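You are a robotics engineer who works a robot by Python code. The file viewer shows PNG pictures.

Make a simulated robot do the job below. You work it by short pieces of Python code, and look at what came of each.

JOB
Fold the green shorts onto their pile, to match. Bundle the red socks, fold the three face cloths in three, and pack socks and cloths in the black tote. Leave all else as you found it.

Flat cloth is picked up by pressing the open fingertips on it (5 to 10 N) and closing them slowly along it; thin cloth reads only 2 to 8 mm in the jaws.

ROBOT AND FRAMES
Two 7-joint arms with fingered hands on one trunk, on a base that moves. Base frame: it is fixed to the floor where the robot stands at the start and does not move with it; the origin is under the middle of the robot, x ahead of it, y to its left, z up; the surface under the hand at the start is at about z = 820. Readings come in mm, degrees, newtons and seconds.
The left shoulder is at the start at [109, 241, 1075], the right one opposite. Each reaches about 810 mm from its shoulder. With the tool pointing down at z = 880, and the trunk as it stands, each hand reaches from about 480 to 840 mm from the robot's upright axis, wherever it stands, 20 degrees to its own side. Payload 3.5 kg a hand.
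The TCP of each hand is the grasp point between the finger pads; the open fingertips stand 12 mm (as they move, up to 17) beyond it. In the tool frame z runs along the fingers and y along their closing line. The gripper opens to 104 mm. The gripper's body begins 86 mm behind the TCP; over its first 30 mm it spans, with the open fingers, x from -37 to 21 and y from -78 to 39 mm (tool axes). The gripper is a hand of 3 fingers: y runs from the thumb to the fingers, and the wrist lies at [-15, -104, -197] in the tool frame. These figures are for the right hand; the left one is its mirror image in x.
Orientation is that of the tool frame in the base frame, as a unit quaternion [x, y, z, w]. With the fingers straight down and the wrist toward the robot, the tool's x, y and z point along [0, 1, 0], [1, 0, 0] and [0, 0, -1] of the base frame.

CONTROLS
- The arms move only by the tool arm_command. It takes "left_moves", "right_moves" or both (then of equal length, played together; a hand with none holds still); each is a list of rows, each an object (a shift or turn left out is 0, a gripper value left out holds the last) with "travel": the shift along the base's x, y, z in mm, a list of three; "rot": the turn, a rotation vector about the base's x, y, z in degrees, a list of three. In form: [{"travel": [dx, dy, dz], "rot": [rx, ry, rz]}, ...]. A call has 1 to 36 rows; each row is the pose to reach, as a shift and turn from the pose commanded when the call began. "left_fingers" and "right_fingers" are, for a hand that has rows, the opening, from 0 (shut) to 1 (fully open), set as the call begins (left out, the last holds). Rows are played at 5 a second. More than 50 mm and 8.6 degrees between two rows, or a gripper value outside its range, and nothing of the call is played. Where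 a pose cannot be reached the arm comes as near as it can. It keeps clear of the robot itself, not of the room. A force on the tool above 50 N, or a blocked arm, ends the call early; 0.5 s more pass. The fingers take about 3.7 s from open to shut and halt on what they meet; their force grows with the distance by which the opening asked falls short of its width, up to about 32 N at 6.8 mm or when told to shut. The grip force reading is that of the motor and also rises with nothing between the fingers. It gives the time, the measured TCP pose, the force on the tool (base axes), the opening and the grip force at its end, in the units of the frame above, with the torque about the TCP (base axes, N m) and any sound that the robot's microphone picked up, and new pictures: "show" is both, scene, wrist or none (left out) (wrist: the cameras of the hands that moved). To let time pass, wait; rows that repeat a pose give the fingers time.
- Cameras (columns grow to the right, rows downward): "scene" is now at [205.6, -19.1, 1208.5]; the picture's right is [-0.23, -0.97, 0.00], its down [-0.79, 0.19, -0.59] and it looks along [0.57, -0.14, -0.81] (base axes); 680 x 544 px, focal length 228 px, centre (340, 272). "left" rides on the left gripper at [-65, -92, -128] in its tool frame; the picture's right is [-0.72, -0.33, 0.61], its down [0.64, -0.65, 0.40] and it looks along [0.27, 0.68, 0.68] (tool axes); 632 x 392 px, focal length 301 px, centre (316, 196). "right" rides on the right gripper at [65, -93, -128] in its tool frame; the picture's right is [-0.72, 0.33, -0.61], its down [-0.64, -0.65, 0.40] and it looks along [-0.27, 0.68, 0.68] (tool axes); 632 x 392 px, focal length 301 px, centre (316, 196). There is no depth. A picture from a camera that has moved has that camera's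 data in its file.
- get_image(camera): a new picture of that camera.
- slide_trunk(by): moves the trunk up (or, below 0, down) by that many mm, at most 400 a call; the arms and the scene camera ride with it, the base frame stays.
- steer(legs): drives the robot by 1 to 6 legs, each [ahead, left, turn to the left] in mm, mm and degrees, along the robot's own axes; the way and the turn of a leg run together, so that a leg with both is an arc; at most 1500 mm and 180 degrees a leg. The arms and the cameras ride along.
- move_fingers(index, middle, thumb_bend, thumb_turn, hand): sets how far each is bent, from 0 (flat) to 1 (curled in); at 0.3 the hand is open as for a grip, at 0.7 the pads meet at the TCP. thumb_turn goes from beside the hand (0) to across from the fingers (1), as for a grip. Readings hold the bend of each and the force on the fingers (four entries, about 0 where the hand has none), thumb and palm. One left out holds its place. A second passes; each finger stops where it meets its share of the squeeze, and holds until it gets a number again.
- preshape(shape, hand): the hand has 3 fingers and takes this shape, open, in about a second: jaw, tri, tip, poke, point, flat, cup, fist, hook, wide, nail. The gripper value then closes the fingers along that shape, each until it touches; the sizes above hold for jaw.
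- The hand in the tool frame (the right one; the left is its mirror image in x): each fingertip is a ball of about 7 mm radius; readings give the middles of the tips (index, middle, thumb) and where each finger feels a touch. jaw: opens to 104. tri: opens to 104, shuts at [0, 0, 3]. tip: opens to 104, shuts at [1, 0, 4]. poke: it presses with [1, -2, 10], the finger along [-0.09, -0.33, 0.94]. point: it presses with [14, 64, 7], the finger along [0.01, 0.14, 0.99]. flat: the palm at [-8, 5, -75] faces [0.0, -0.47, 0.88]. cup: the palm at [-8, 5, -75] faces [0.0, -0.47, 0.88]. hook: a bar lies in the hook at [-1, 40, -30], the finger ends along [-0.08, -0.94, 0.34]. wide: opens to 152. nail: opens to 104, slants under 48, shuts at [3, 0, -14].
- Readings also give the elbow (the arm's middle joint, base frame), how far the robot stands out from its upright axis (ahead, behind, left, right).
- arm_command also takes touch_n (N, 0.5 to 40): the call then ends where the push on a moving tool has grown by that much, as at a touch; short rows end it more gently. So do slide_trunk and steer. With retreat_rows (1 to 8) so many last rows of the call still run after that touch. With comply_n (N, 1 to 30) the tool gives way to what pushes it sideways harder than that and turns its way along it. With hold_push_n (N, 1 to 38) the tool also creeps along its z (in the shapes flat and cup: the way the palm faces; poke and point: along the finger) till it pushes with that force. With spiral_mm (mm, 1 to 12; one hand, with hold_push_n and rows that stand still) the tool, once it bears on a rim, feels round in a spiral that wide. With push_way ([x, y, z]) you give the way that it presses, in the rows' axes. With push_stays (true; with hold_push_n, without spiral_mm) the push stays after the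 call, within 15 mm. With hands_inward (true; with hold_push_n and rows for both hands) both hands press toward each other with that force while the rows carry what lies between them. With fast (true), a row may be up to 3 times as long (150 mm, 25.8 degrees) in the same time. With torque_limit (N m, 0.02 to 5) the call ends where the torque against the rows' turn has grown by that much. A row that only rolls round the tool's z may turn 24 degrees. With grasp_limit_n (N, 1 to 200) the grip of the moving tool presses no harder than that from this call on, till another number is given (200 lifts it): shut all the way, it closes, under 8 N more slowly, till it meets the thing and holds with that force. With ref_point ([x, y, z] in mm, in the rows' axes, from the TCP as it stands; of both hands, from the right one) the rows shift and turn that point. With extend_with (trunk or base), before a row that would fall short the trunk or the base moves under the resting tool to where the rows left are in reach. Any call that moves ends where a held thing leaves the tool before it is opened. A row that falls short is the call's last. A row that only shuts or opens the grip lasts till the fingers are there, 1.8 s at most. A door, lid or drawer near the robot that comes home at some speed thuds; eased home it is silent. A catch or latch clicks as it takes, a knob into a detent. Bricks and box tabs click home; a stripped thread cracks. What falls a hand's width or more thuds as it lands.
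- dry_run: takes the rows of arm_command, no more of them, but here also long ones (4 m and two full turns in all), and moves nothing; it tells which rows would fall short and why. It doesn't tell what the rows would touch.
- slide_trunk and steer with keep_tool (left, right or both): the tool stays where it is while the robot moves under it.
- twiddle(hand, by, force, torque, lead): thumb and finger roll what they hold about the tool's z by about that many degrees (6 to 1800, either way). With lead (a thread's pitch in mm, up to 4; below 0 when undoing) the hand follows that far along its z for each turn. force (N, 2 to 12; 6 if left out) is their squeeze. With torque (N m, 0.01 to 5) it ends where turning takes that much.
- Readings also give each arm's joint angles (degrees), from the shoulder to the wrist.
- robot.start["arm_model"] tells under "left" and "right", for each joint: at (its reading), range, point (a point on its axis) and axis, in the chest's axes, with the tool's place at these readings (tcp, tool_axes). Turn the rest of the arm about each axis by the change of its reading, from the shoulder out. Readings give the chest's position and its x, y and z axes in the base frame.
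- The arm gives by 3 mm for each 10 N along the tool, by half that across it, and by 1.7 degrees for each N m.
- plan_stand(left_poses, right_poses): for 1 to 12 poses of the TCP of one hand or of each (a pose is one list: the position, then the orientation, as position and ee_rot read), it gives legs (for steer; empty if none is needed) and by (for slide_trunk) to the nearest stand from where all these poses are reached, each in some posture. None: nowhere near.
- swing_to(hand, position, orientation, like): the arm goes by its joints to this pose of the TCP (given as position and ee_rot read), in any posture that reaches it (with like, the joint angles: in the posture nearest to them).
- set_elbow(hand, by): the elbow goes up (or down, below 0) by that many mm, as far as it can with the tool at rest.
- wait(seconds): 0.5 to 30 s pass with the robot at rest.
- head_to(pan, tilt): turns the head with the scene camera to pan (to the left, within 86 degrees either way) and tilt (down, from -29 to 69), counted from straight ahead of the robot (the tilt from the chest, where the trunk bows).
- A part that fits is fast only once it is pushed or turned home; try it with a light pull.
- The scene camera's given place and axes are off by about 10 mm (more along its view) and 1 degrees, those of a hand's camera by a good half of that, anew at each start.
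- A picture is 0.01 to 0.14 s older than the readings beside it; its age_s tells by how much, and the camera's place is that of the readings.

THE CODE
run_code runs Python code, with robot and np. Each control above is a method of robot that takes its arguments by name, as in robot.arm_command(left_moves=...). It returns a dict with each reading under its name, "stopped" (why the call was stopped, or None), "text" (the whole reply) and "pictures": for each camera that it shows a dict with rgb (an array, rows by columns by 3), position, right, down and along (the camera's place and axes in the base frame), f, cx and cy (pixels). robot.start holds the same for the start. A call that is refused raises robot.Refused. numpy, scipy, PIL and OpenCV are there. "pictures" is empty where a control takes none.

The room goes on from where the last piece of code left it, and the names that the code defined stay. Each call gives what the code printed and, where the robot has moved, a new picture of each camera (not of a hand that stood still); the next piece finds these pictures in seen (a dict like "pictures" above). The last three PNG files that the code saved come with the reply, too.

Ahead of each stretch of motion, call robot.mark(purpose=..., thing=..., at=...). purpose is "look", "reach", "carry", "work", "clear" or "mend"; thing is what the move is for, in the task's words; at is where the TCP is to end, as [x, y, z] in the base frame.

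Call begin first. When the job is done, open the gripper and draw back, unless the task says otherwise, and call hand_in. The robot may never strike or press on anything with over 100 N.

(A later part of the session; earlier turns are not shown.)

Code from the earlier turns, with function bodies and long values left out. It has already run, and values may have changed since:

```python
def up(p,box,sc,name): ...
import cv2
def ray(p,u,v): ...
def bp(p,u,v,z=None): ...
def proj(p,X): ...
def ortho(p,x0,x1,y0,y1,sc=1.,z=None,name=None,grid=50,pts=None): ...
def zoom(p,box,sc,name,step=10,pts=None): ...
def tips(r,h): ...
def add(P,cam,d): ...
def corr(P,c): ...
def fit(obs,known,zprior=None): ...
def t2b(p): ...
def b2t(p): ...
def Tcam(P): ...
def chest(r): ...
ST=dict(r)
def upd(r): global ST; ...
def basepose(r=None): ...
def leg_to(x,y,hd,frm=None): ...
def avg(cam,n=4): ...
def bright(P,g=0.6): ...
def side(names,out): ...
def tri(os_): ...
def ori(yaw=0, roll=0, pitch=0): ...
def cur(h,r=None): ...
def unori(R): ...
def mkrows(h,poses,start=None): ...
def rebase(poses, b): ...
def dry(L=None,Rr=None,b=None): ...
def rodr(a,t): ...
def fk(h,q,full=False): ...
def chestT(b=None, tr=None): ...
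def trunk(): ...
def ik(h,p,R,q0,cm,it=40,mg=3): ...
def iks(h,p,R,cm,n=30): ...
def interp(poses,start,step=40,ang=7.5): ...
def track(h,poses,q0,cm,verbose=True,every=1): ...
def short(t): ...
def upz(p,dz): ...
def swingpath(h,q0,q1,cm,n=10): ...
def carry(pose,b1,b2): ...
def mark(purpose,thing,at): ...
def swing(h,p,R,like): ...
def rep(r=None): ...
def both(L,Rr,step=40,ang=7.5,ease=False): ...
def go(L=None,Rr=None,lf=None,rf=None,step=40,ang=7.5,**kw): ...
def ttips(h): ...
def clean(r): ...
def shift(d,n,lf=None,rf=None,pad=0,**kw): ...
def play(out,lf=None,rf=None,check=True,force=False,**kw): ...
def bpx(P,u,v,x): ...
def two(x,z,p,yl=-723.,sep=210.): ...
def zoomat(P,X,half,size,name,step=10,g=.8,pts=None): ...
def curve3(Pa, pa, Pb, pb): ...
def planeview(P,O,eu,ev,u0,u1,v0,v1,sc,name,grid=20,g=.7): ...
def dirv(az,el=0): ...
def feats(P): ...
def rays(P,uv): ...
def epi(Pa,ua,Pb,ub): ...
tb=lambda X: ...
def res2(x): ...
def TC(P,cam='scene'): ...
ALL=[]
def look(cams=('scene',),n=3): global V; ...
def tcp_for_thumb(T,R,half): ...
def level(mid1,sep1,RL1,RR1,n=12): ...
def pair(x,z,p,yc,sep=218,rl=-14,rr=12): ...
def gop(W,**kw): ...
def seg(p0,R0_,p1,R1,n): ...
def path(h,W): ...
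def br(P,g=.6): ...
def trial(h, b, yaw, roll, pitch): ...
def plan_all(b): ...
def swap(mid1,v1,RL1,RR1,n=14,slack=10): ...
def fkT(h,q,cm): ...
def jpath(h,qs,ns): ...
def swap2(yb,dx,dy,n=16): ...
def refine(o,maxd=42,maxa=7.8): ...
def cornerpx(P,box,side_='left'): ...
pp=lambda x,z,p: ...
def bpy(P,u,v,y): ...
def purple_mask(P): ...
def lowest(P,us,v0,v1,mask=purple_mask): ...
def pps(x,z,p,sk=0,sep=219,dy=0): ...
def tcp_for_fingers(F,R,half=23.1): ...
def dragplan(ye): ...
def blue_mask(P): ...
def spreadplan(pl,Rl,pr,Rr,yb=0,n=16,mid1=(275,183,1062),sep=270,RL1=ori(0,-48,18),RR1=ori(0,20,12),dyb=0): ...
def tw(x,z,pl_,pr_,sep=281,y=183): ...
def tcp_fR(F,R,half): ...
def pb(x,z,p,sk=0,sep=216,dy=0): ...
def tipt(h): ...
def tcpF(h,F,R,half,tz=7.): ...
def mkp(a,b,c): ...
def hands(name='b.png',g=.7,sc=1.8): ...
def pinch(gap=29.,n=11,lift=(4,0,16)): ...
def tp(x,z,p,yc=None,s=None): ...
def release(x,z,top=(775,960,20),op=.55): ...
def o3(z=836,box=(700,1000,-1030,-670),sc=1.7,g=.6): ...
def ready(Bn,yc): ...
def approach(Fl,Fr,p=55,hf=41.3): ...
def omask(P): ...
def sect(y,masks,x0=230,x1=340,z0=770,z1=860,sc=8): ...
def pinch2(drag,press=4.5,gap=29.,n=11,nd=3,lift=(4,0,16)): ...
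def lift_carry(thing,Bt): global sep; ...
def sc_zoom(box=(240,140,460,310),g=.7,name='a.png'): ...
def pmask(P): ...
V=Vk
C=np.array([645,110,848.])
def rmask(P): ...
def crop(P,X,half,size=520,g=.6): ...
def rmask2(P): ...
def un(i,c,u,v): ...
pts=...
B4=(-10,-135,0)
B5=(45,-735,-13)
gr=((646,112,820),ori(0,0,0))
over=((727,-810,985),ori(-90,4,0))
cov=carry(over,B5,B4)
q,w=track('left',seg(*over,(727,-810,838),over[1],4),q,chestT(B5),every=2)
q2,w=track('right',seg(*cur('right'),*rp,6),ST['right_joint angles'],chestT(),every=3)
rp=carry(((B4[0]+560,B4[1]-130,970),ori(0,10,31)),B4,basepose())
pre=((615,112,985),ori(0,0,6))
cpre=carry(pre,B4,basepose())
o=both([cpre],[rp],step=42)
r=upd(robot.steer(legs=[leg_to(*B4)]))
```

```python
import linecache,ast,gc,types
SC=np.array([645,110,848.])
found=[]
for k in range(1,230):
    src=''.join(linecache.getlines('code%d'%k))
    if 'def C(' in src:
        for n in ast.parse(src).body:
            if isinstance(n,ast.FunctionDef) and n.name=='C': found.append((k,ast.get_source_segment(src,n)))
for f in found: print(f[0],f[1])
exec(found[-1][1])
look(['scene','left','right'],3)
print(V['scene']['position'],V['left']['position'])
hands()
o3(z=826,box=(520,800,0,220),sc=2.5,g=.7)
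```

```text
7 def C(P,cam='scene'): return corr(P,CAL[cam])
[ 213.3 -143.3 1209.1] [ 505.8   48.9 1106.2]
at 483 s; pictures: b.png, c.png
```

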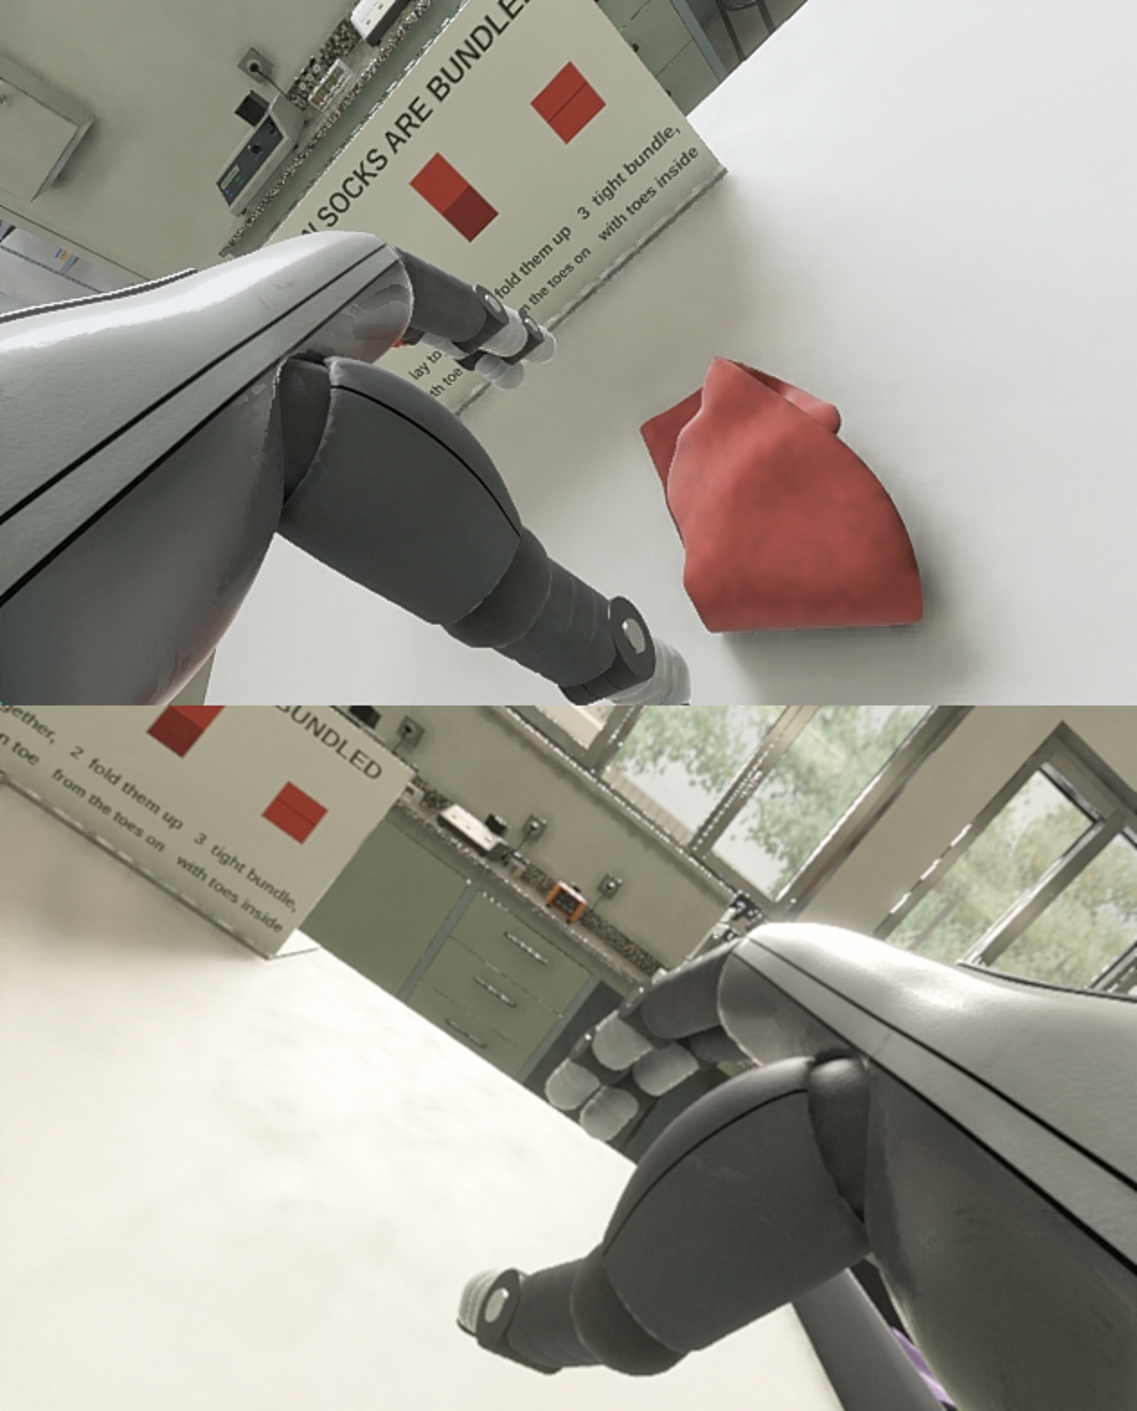

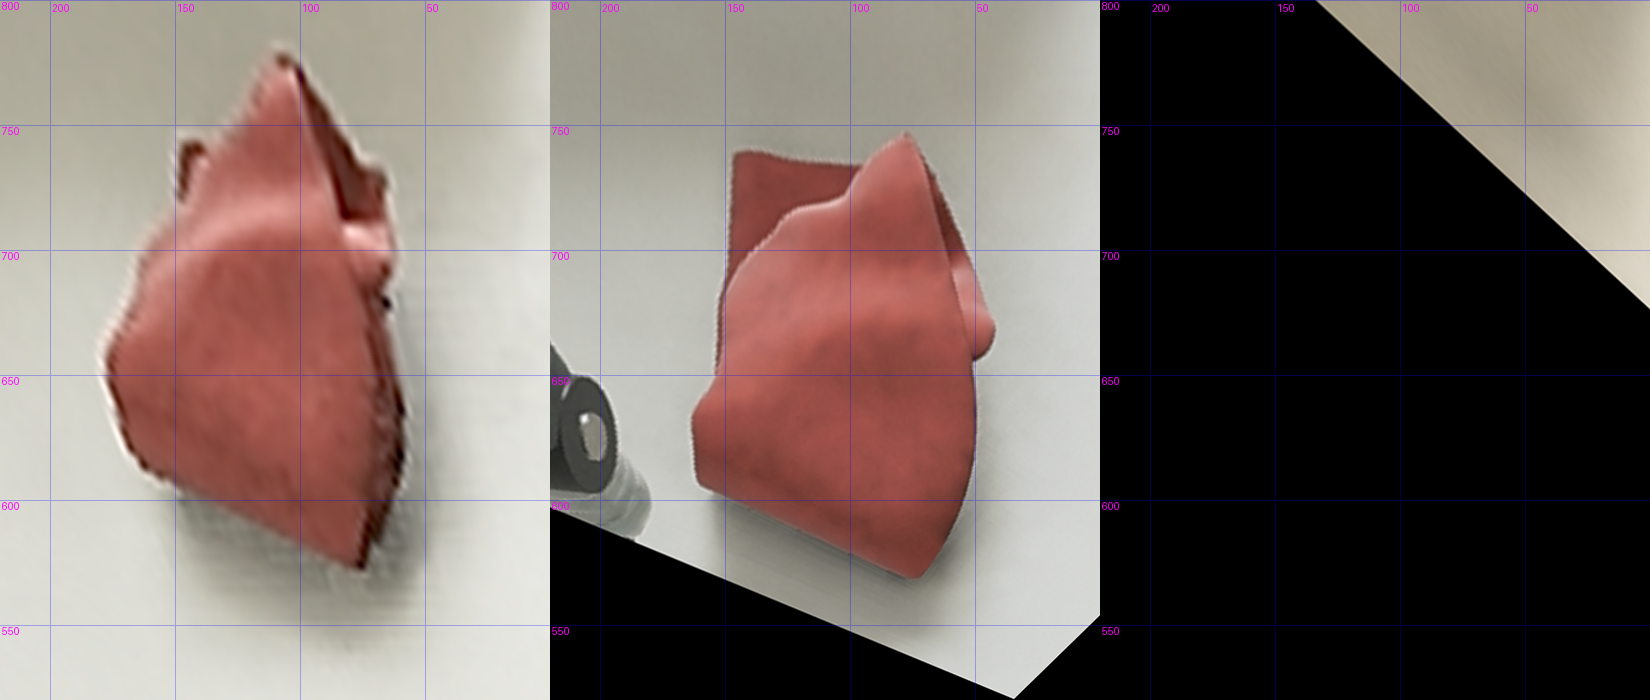

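```python
mark('reach','red socks',(640,107,820))
r=upd(robot.preshape(shape='wide',hand='left'));print(clean(r));rep();print(tipt('left'),ST['left_bend'])
```

```text
[]
left [609.9 117.9 985.3] [ 0.7 -0.1  5.9] w 150.8 gf 0.0 F [-0.1 -0.3  0.1] q [ 94.  48. -59. 104.  56. -87.  47.] elb [ 311.  317. 1055.]
right [ 547.5 -258.8  970.2] [ 0.9  9.9 30.9] w 57.2 gf 0.0 F [-0.  -0.7  0.8] q [ 96.  50. -80. 137.  22. -80.  89.] elb [ 315. -586. 1052.]
base [ -15.5 -130.6    0.7] trunk [  92.7 1082.3   14.3] [-176.0, 578.0] clock 483.7
[[ -5.4  82.2 -14.3]
 [ 11.2  81.9 -12.2]
 [  0.  -82.3 -14.2]] [0.14, 0.17, 0.0, 1.0]
at 484 s; pictures: scene, left
```

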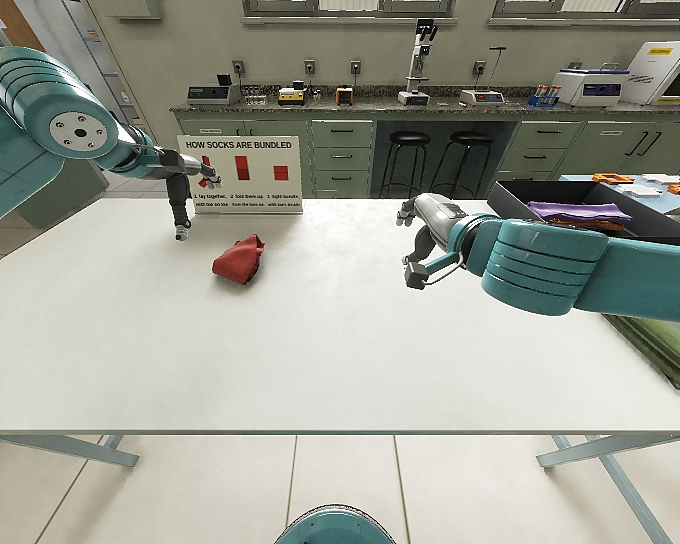

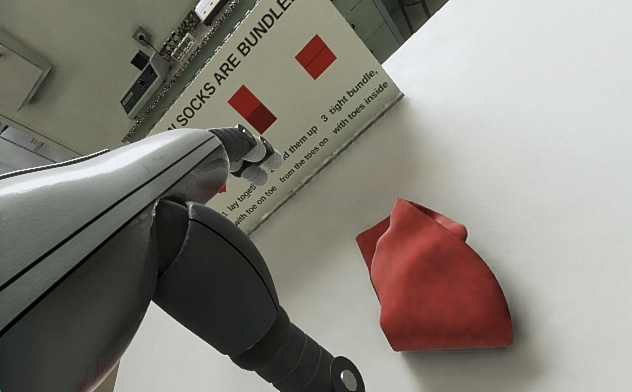

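```python
Rg=ori(0,0,1)
L=path('left',[((642,111,905),Rg,2),((646,111,860),Rg,2),((646,111,834),Rg,2)])
mark('reach','red socks',(646,111,824))
r=play(refine({'left':L},maxd=48),lf=.92);rep();print(tipt('left'),ttips('left'))
look(['scene','left'],3);hands();sc_zoom((130,170,350,340))
```

```text
left [645.9 111.2 834.1] [-0.2 -0.2  1. ] w 139.7 gf 0.1 F [-0.7 -0.5  0.6] q [ 82.  43. -65.  91.  47. -71.  45.] elb [317. 295. 995.]
right [ 547.4 -258.8  970.3] [ 0.9  9.8 31. ] w 57.2 gf 0.0 F [-0.  -0.4  0.7] q [ 96.  50. -80. 137.  22. -80.  89.] elb [ 315. -586. 1052.]
base [ -15.5 -130.6    0.7] trunk [  92.8 1082.    14.3] [-176.0, 578.0] clock 485.4
[[ -6.7  77.4  -8.9]
 [ 10.9  77.5  -7.8]
 [  0.6 -77.7  -8.5]] [[723.1 104.3 844.3]
 [723.3 121.9 843.1]
 [568.1 112.1 841.3]]
at 485 s; pictures: scene, left, b.png, a.png
```

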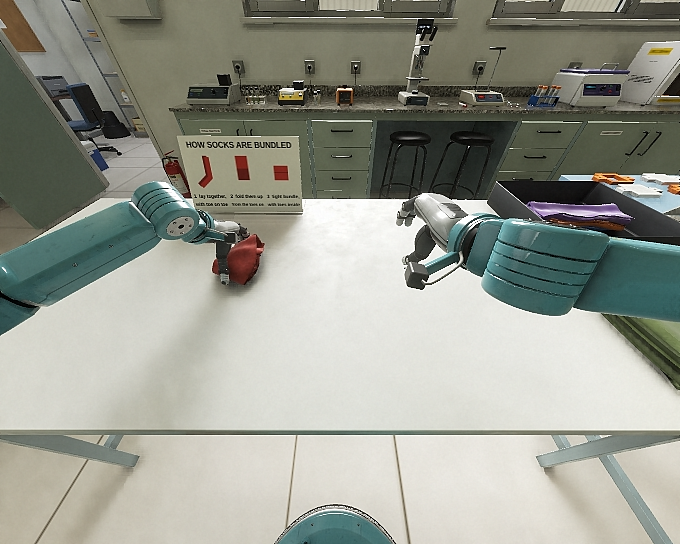

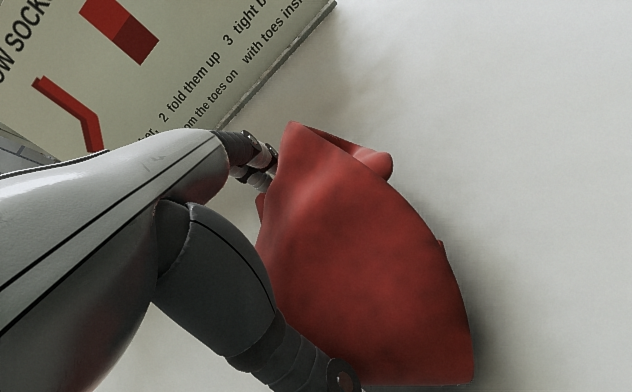

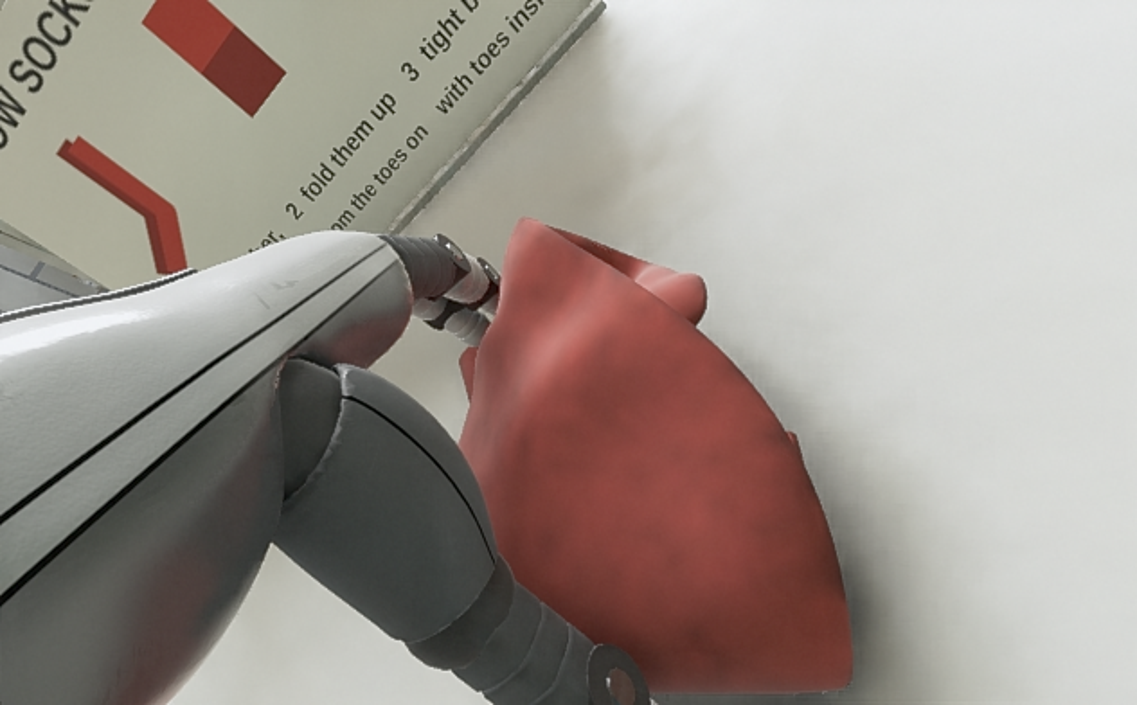

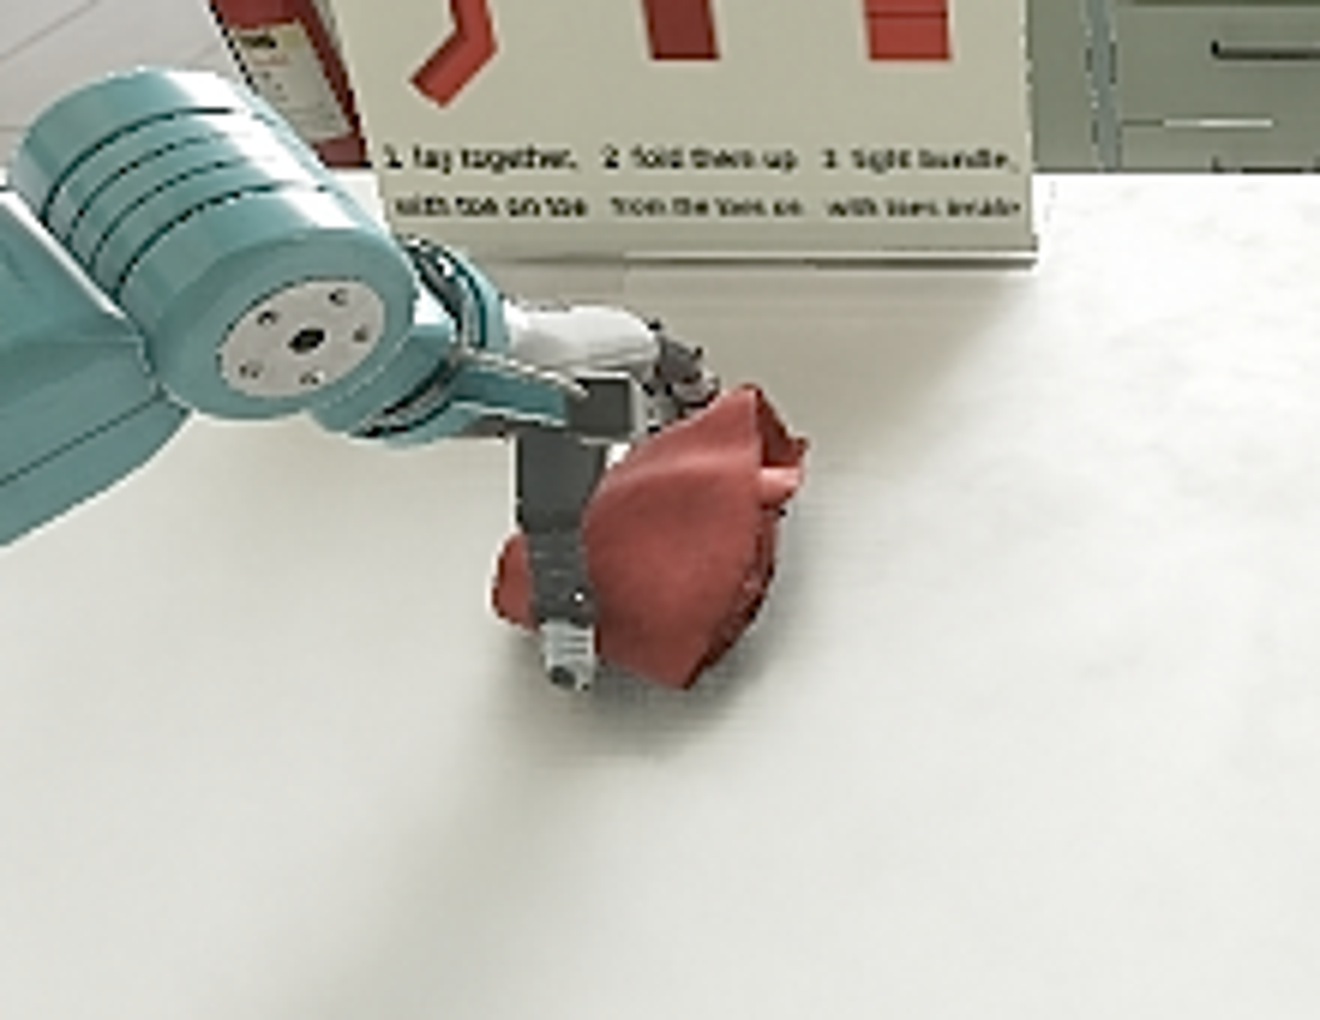

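```python
r=shift({'left':(0,0,-15)},5,touch_n=3.5);rep();print(ttips('left'),ST['left_finger forces'],ST['left_torque'])
print([l for l in r['text'].split('\n') if 'touch' in l][:4])
look(['scene','left'],2);hands()
```

```text
left [645.9 110.7 819.8] [-0.2 -0.2  1. ] w 139.7 gf 0.0 F [ 0.  -0.3  1. ] q [ 80.  43. -66.  91.  46. -69.  46.] elb [315. 294. 989.]
right [ 547.4 -258.8  970.2] [ 0.9  9.9 30.9] w 57.2 gf 0.1 F [ 0.  -0.9  0.7] q [ 96.  50. -80. 137.  22. -80.  89.] elb [ 315. -586. 1052.]
base [ -15.5 -130.6    0.7] trunk [  92.8 1082.    14.3] [-176.0, 578.0] clock 486.7
[[723.1 103.7 830. ]
 [723.3 121.3 828.8]
 [568.1 111.5 827. ]] [0.0, 0.0, 0.0, 0.0, 0.2, 0.0] [0.04, -0.04, 0.03]
[]
at 487 s; pictures: scene, left, b.png
```

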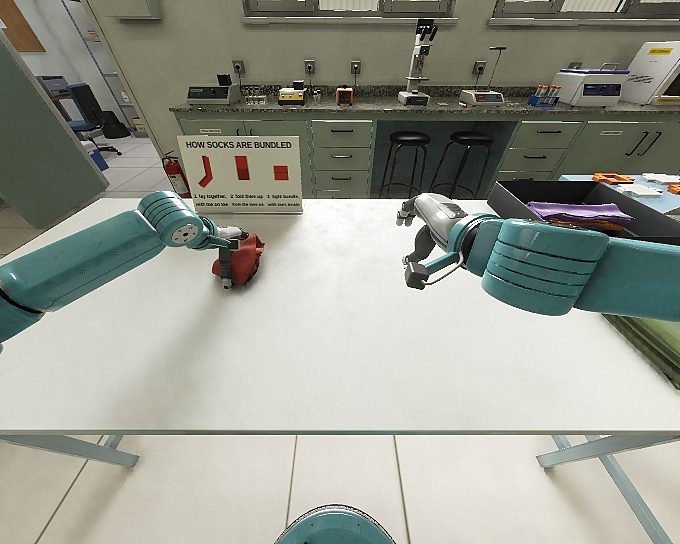

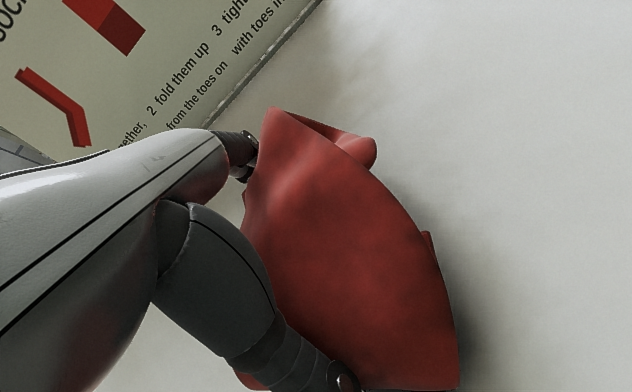

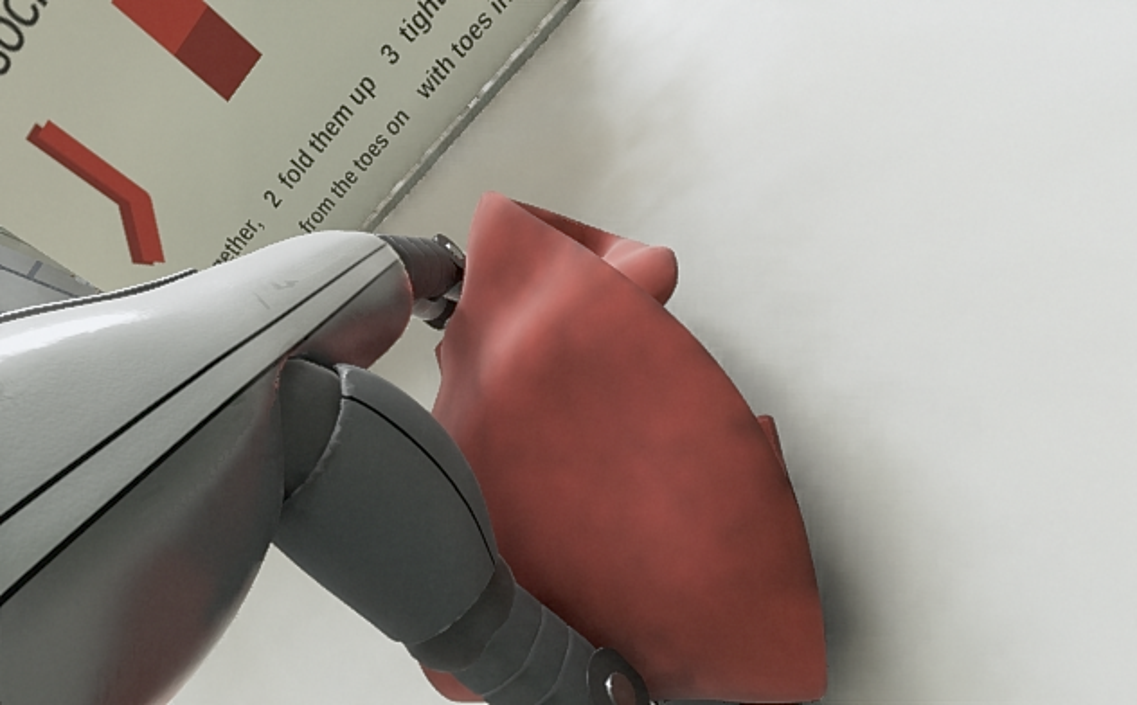

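```python
r=shift({'left':(0,0,-6)},4,touch_n=3.);rep();print(ttips('left'),ST['left_finger forces'],ST['left_torque'],r['stopped'])
```

```text
STOPPED: stopped in row 3 (left hand): the force on the tool changed by as much as was asked; the commanded pose now lies on the row's line, as far along as the tool got
["stopped in row 3 (left hand): the force on the tool changed by as much as was asked; the commanded pose now lies on the row's line, as far along as the tool got"]
left [645.9 110.8 819.4] [-0.2 -0.2  1. ] w 139.7 gf 0.0 F [0.2 0.2 2.6] q [ 80.  42. -66.  91.  46. -69.  46.] elb [315. 294. 988.]
right [ 547.3 -258.8  970.2] [ 0.9  9.9 30.9] w 57.2 gf 0.0 F [ 0.1 -0.8  0.4] q [ 96.  50. -80. 137.  22. -80.  89.] elb [ 315. -586. 1052.]
base [ -15.5 -130.6    0.7] trunk [  92.7 1082.    14.3] [-176.0, 578.0] clock 487.9
[[723.2 103.9 829.6]
 [723.3 121.5 828.4]
 [568.1 111.7 826.6]] [0.0, 0.1, 0.0, 0.0, 0.5, 0.0] [0.04, 0.08, -0.01] stopped in row 3 (left hand): the force on the tool changed by as much as was asked; the commanded pose now lies on the row's line, as far along as the tool got
at 488 s; pictures: scene
```

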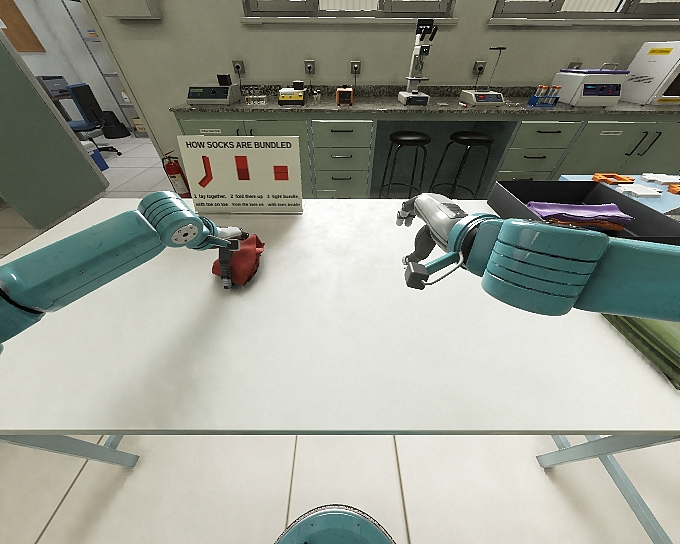

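```python
p0,R0g=cur('left')
ff=[2.0,3.9,5.6,7.1,8.4,9.5,10.3,10.8,11,11,11,11,11,11]
rows=[(p0+[0,0,f-1.0],ori(0,0,-0.4)) for f in ff]
mark('reach','red socks',p0+[0,0,11])
r=play({'left':rows},lf=.30,hold_push_n=5);rep();print(tipt('left'),ttips('left'),ST['left_finger forces'],ST['left_torque'])
look(['scene','left'],3);hands();sc_zoom((130,170,350,340))
```

```text
left [646.9 110.8 832.5] [ 0.2  0.2 -0. ] w 20.2 gf 1.6 F [0.6 0.2 6.8] q [ 82.  42. -65.  90.  48. -72.  45.] elb [320. 292. 994.]
right [ 547.  -259.   970.5] [ 0.9  9.9 31.1] w 57.2 gf 0.0 F [ 0.6 -0.5  0.7] q [ 96.  50. -80. 137.  22. -80.  89.] elb [ 315. -586. 1052.]
base [ -15.5 -130.6    0.7] trunk [  92.4 1082.1   14.3] [-176.0, 578.0] clock 491.1
[[ -6.   14.9   2.9]
 [ 11.2  16.5   3.3]
 [  0.5 -16.9   2.6]] [[661.9 104.8 829.6]
 [663.4 122.  829.2]
 [630.  111.2 829.9]] [0.0, 0.0, 0.0, 0.0, 0.0, 0.0] [-0.01, -0.04, -0.02]
at 491 s; pictures: scene, left, b.png, a.png
```

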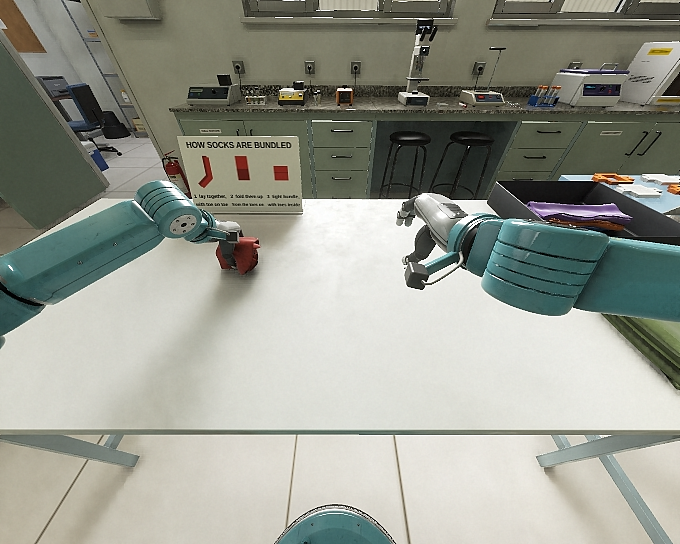

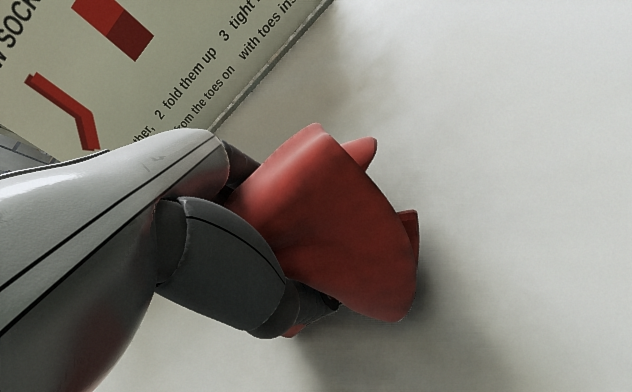

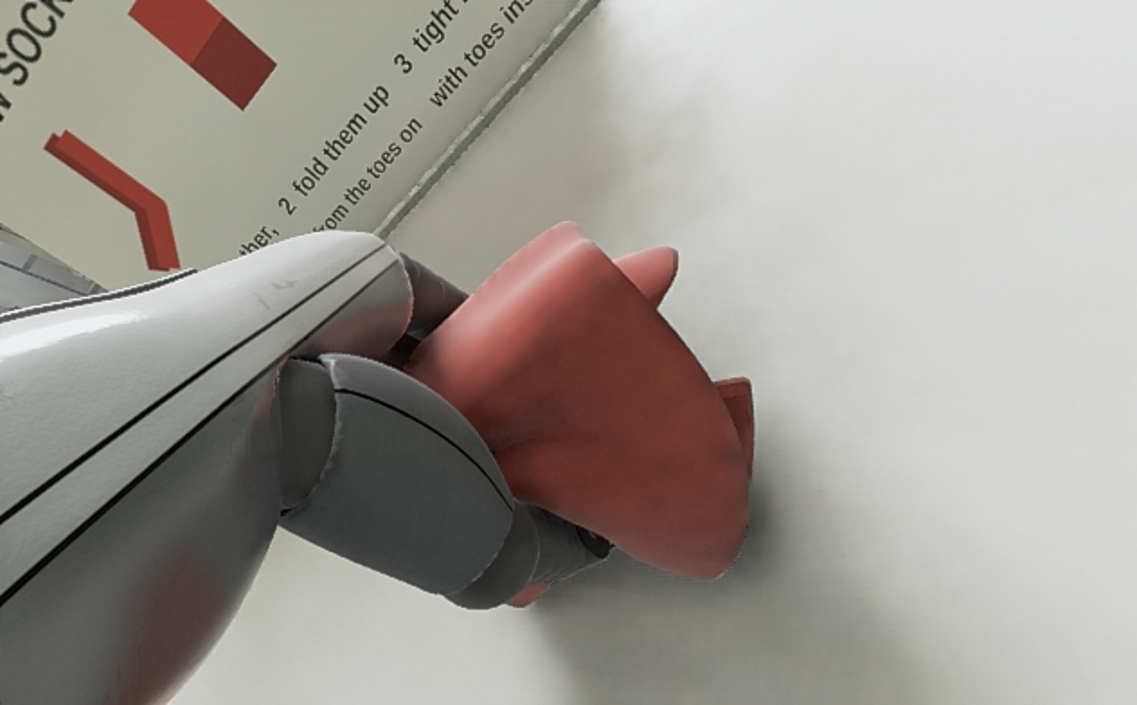

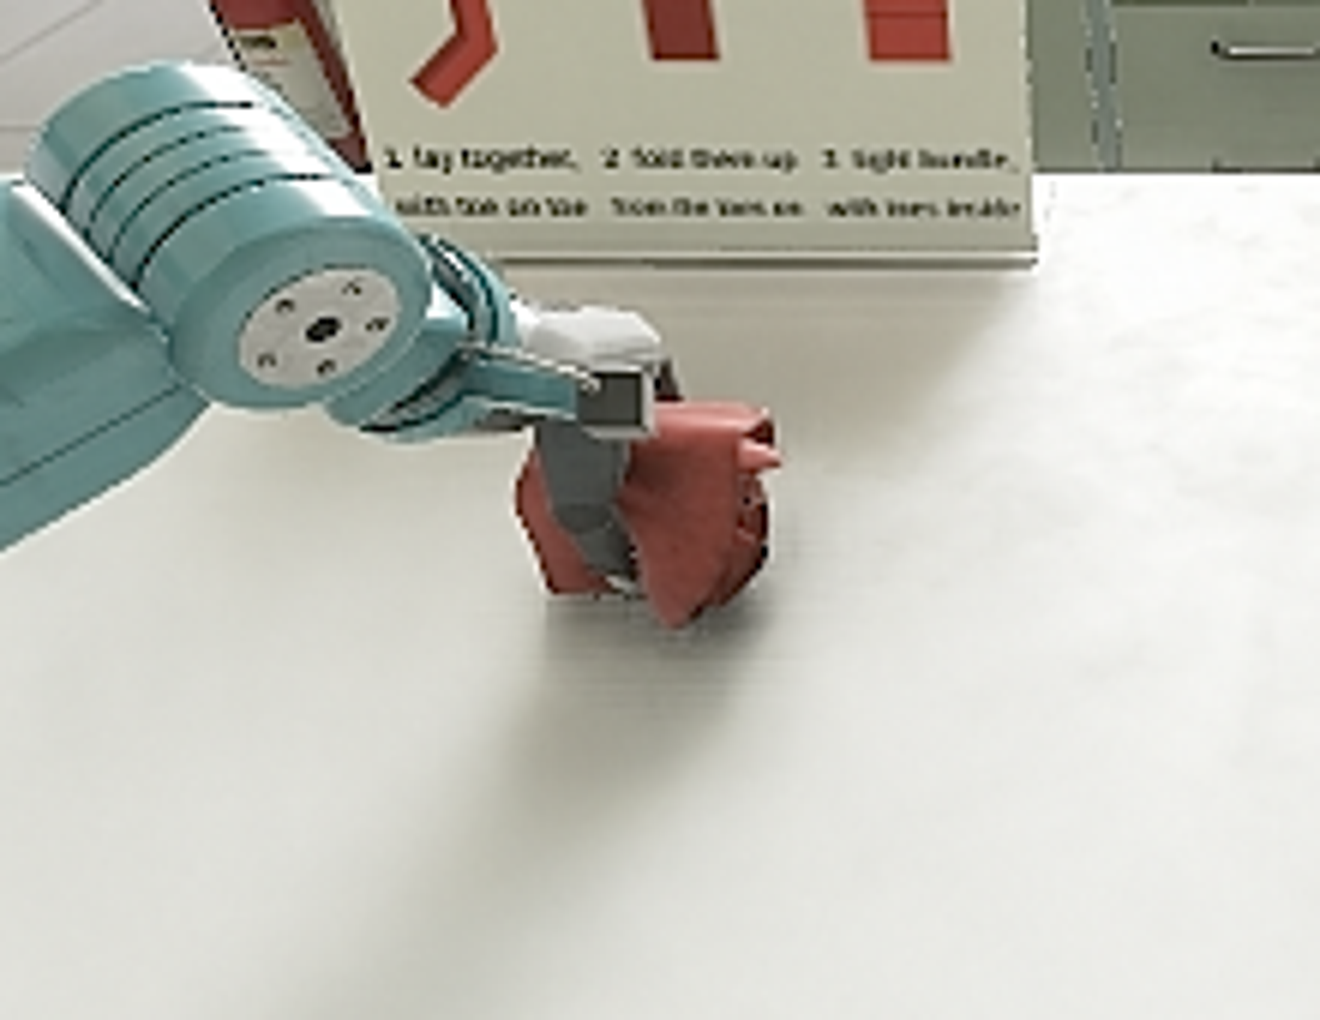

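```python
p0,Rg=cur('left')
rows=[(p0+[0,0,d],Rg) for d in (0,0,0,0,1,4,10,20,32,45)]
mark('carry','red socks',(730,-810,840))
r=play({'left':rows},lf=0,grasp_limit_n=14);rep();print(tipt('left'),ST['left_finger forces'])
look(['scene','left','right'],3);hands();sc_zoom((130,150,350,320))
```

```text
left [645.6 110.3 873.4] [ 0.2  0.2 -0.3] w 14.0 gf 14.0 F [-0.3  0.5 -0.3] q [ 85.  42. -63.  91.  51. -77.  43.] elb [ 326.  291. 1011.]
right [ 547.5 -258.8  970.2] [ 0.9  9.9 30.9] w 57.2 gf 0.1 F [ 0.3 -0.5  0.9] q [ 96.  50. -80. 137.  22. -80.  89.] elb [ 315. -586. 1052.]
base [ -15.5 -130.6    0.7] trunk [  93.  1082.    14.4] [-176.0, 578.0] clock 493.9
[[ -5.6  10.3   3.6]
 [ 11.   11.4   3.3]
 [ -0.1 -12.3   1.9]] [0.0, 0.1, 0.1, 0.1, 0.0, 0.0]
at 494 s; pictures: scene, left, b.png, a.png
```

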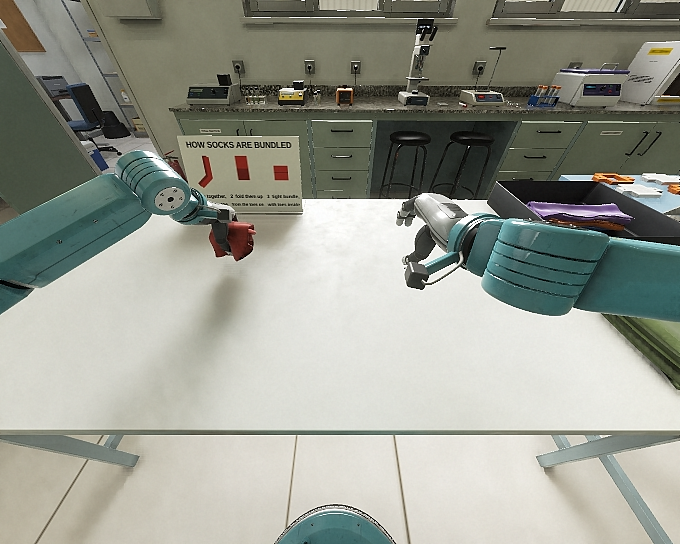

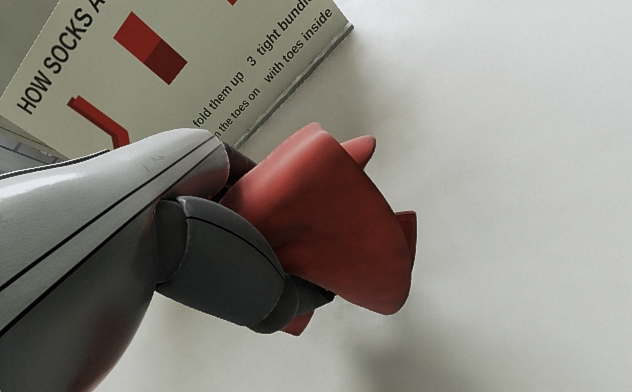

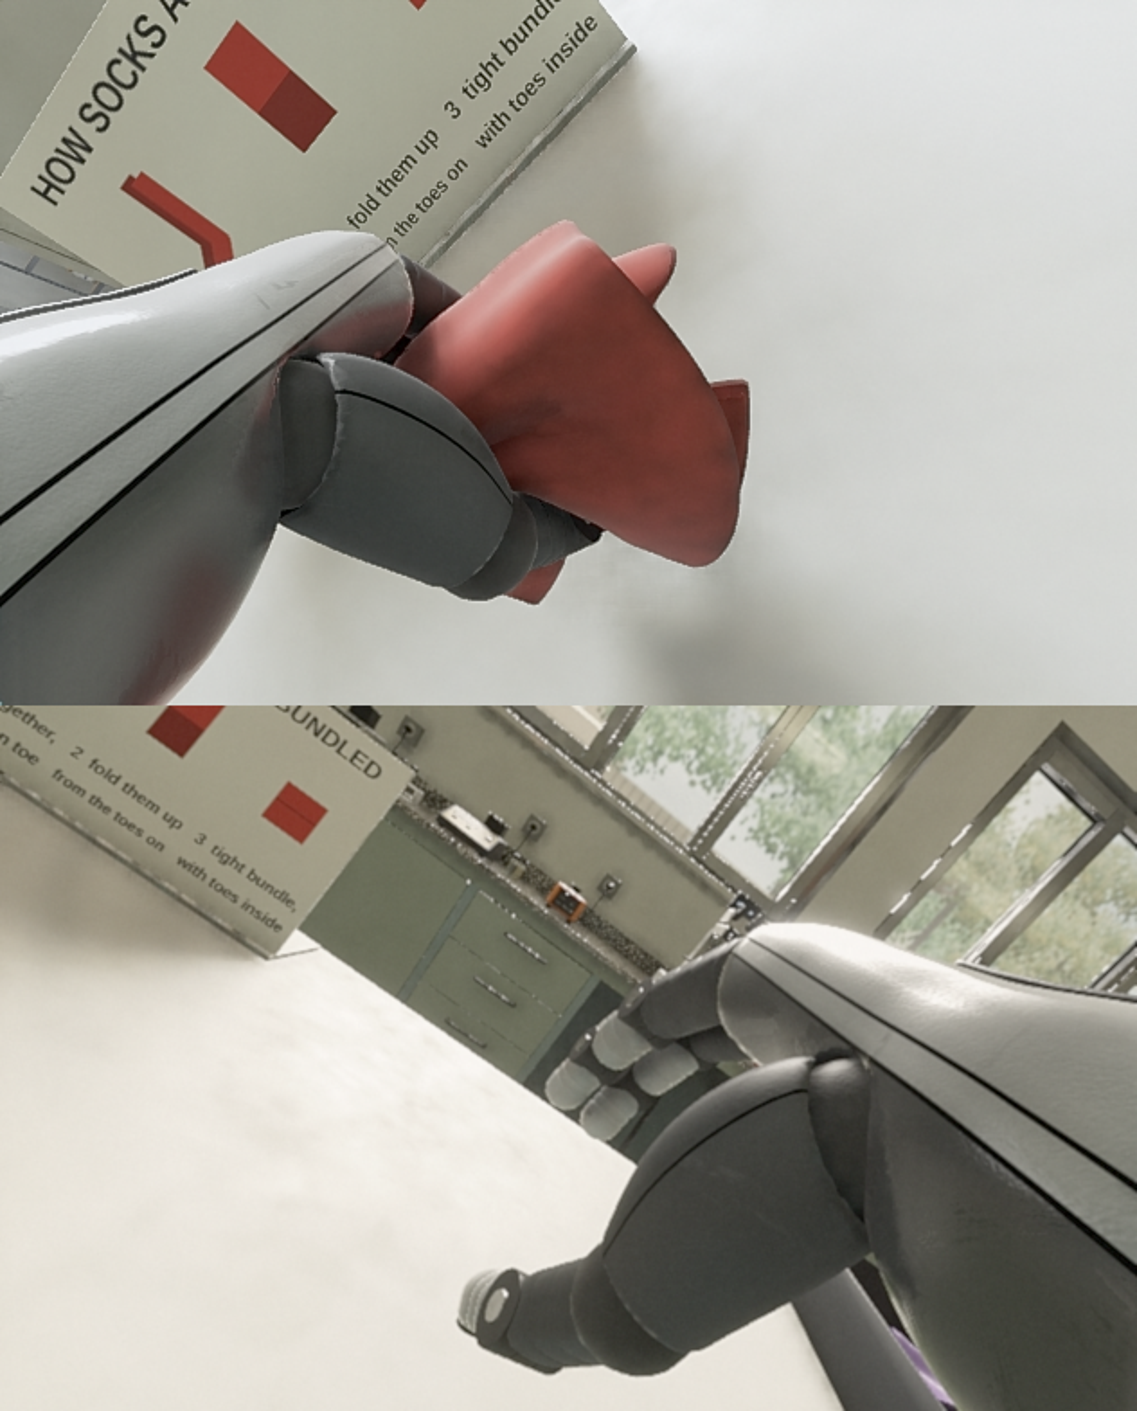

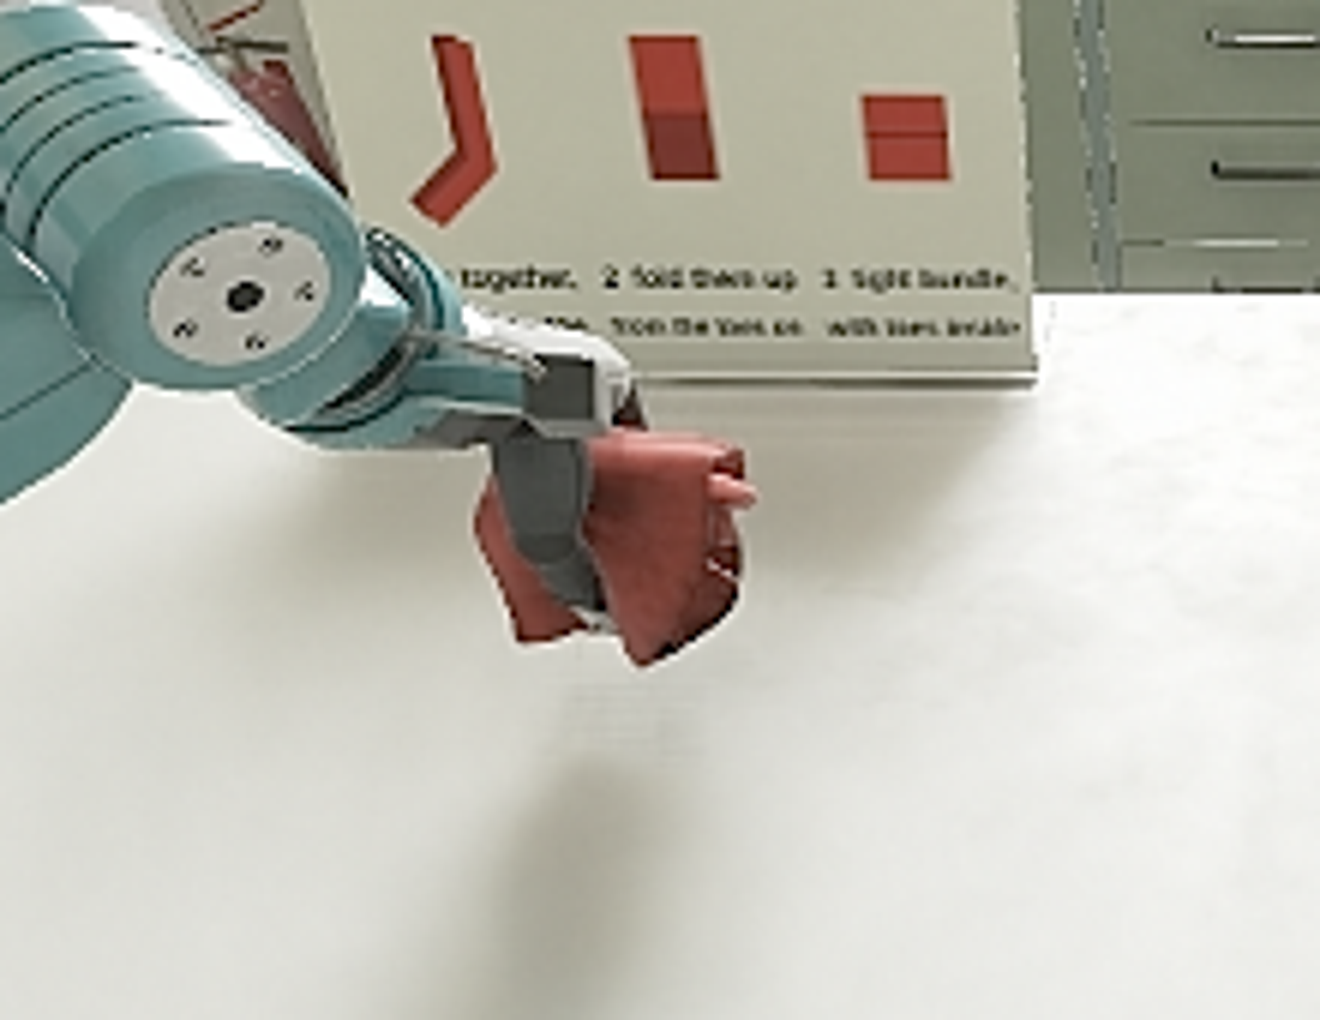

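```python
B5=(45,-732,-13)
over=((728,-812,975),ori(-90,2,0));cov=carry(over,B5,basepose());print(cov[0],unori(cov[1]))
o=both([cov],None,step=40,ang=7.8)
r=play(o);rep()
look(['scene','left','right'],3);hands();sc_zoom((190,120,410,290))
```

```text
[667. -47. 975.] [-76.3   2.   -0. ]
left [667.3 -46.4 974.8] [-76.5   2.   -0. ] w 13.7 gf 13.5 F [ 1.6  0.5 -0.7] q [104.   9. -56.  38.  90. -85. -51.] elb [ 395.  136. 1092.]
right [ 547.5 -258.3  970.2] [ 0.9  9.9 30.9] w 57.2 gf 0.0 F [ 0.3 -0.4  0.6] q [ 96.  50. -80. 137.  22. -80.  89.] elb [ 316. -585. 1052.]
base [ -15.5 -130.6    0.7] trunk [  92.9 1082.2   14.3] [-176.0, 578.0] clock 496.6
at 497 s; pictures: scene, left, b.png, a.png
```

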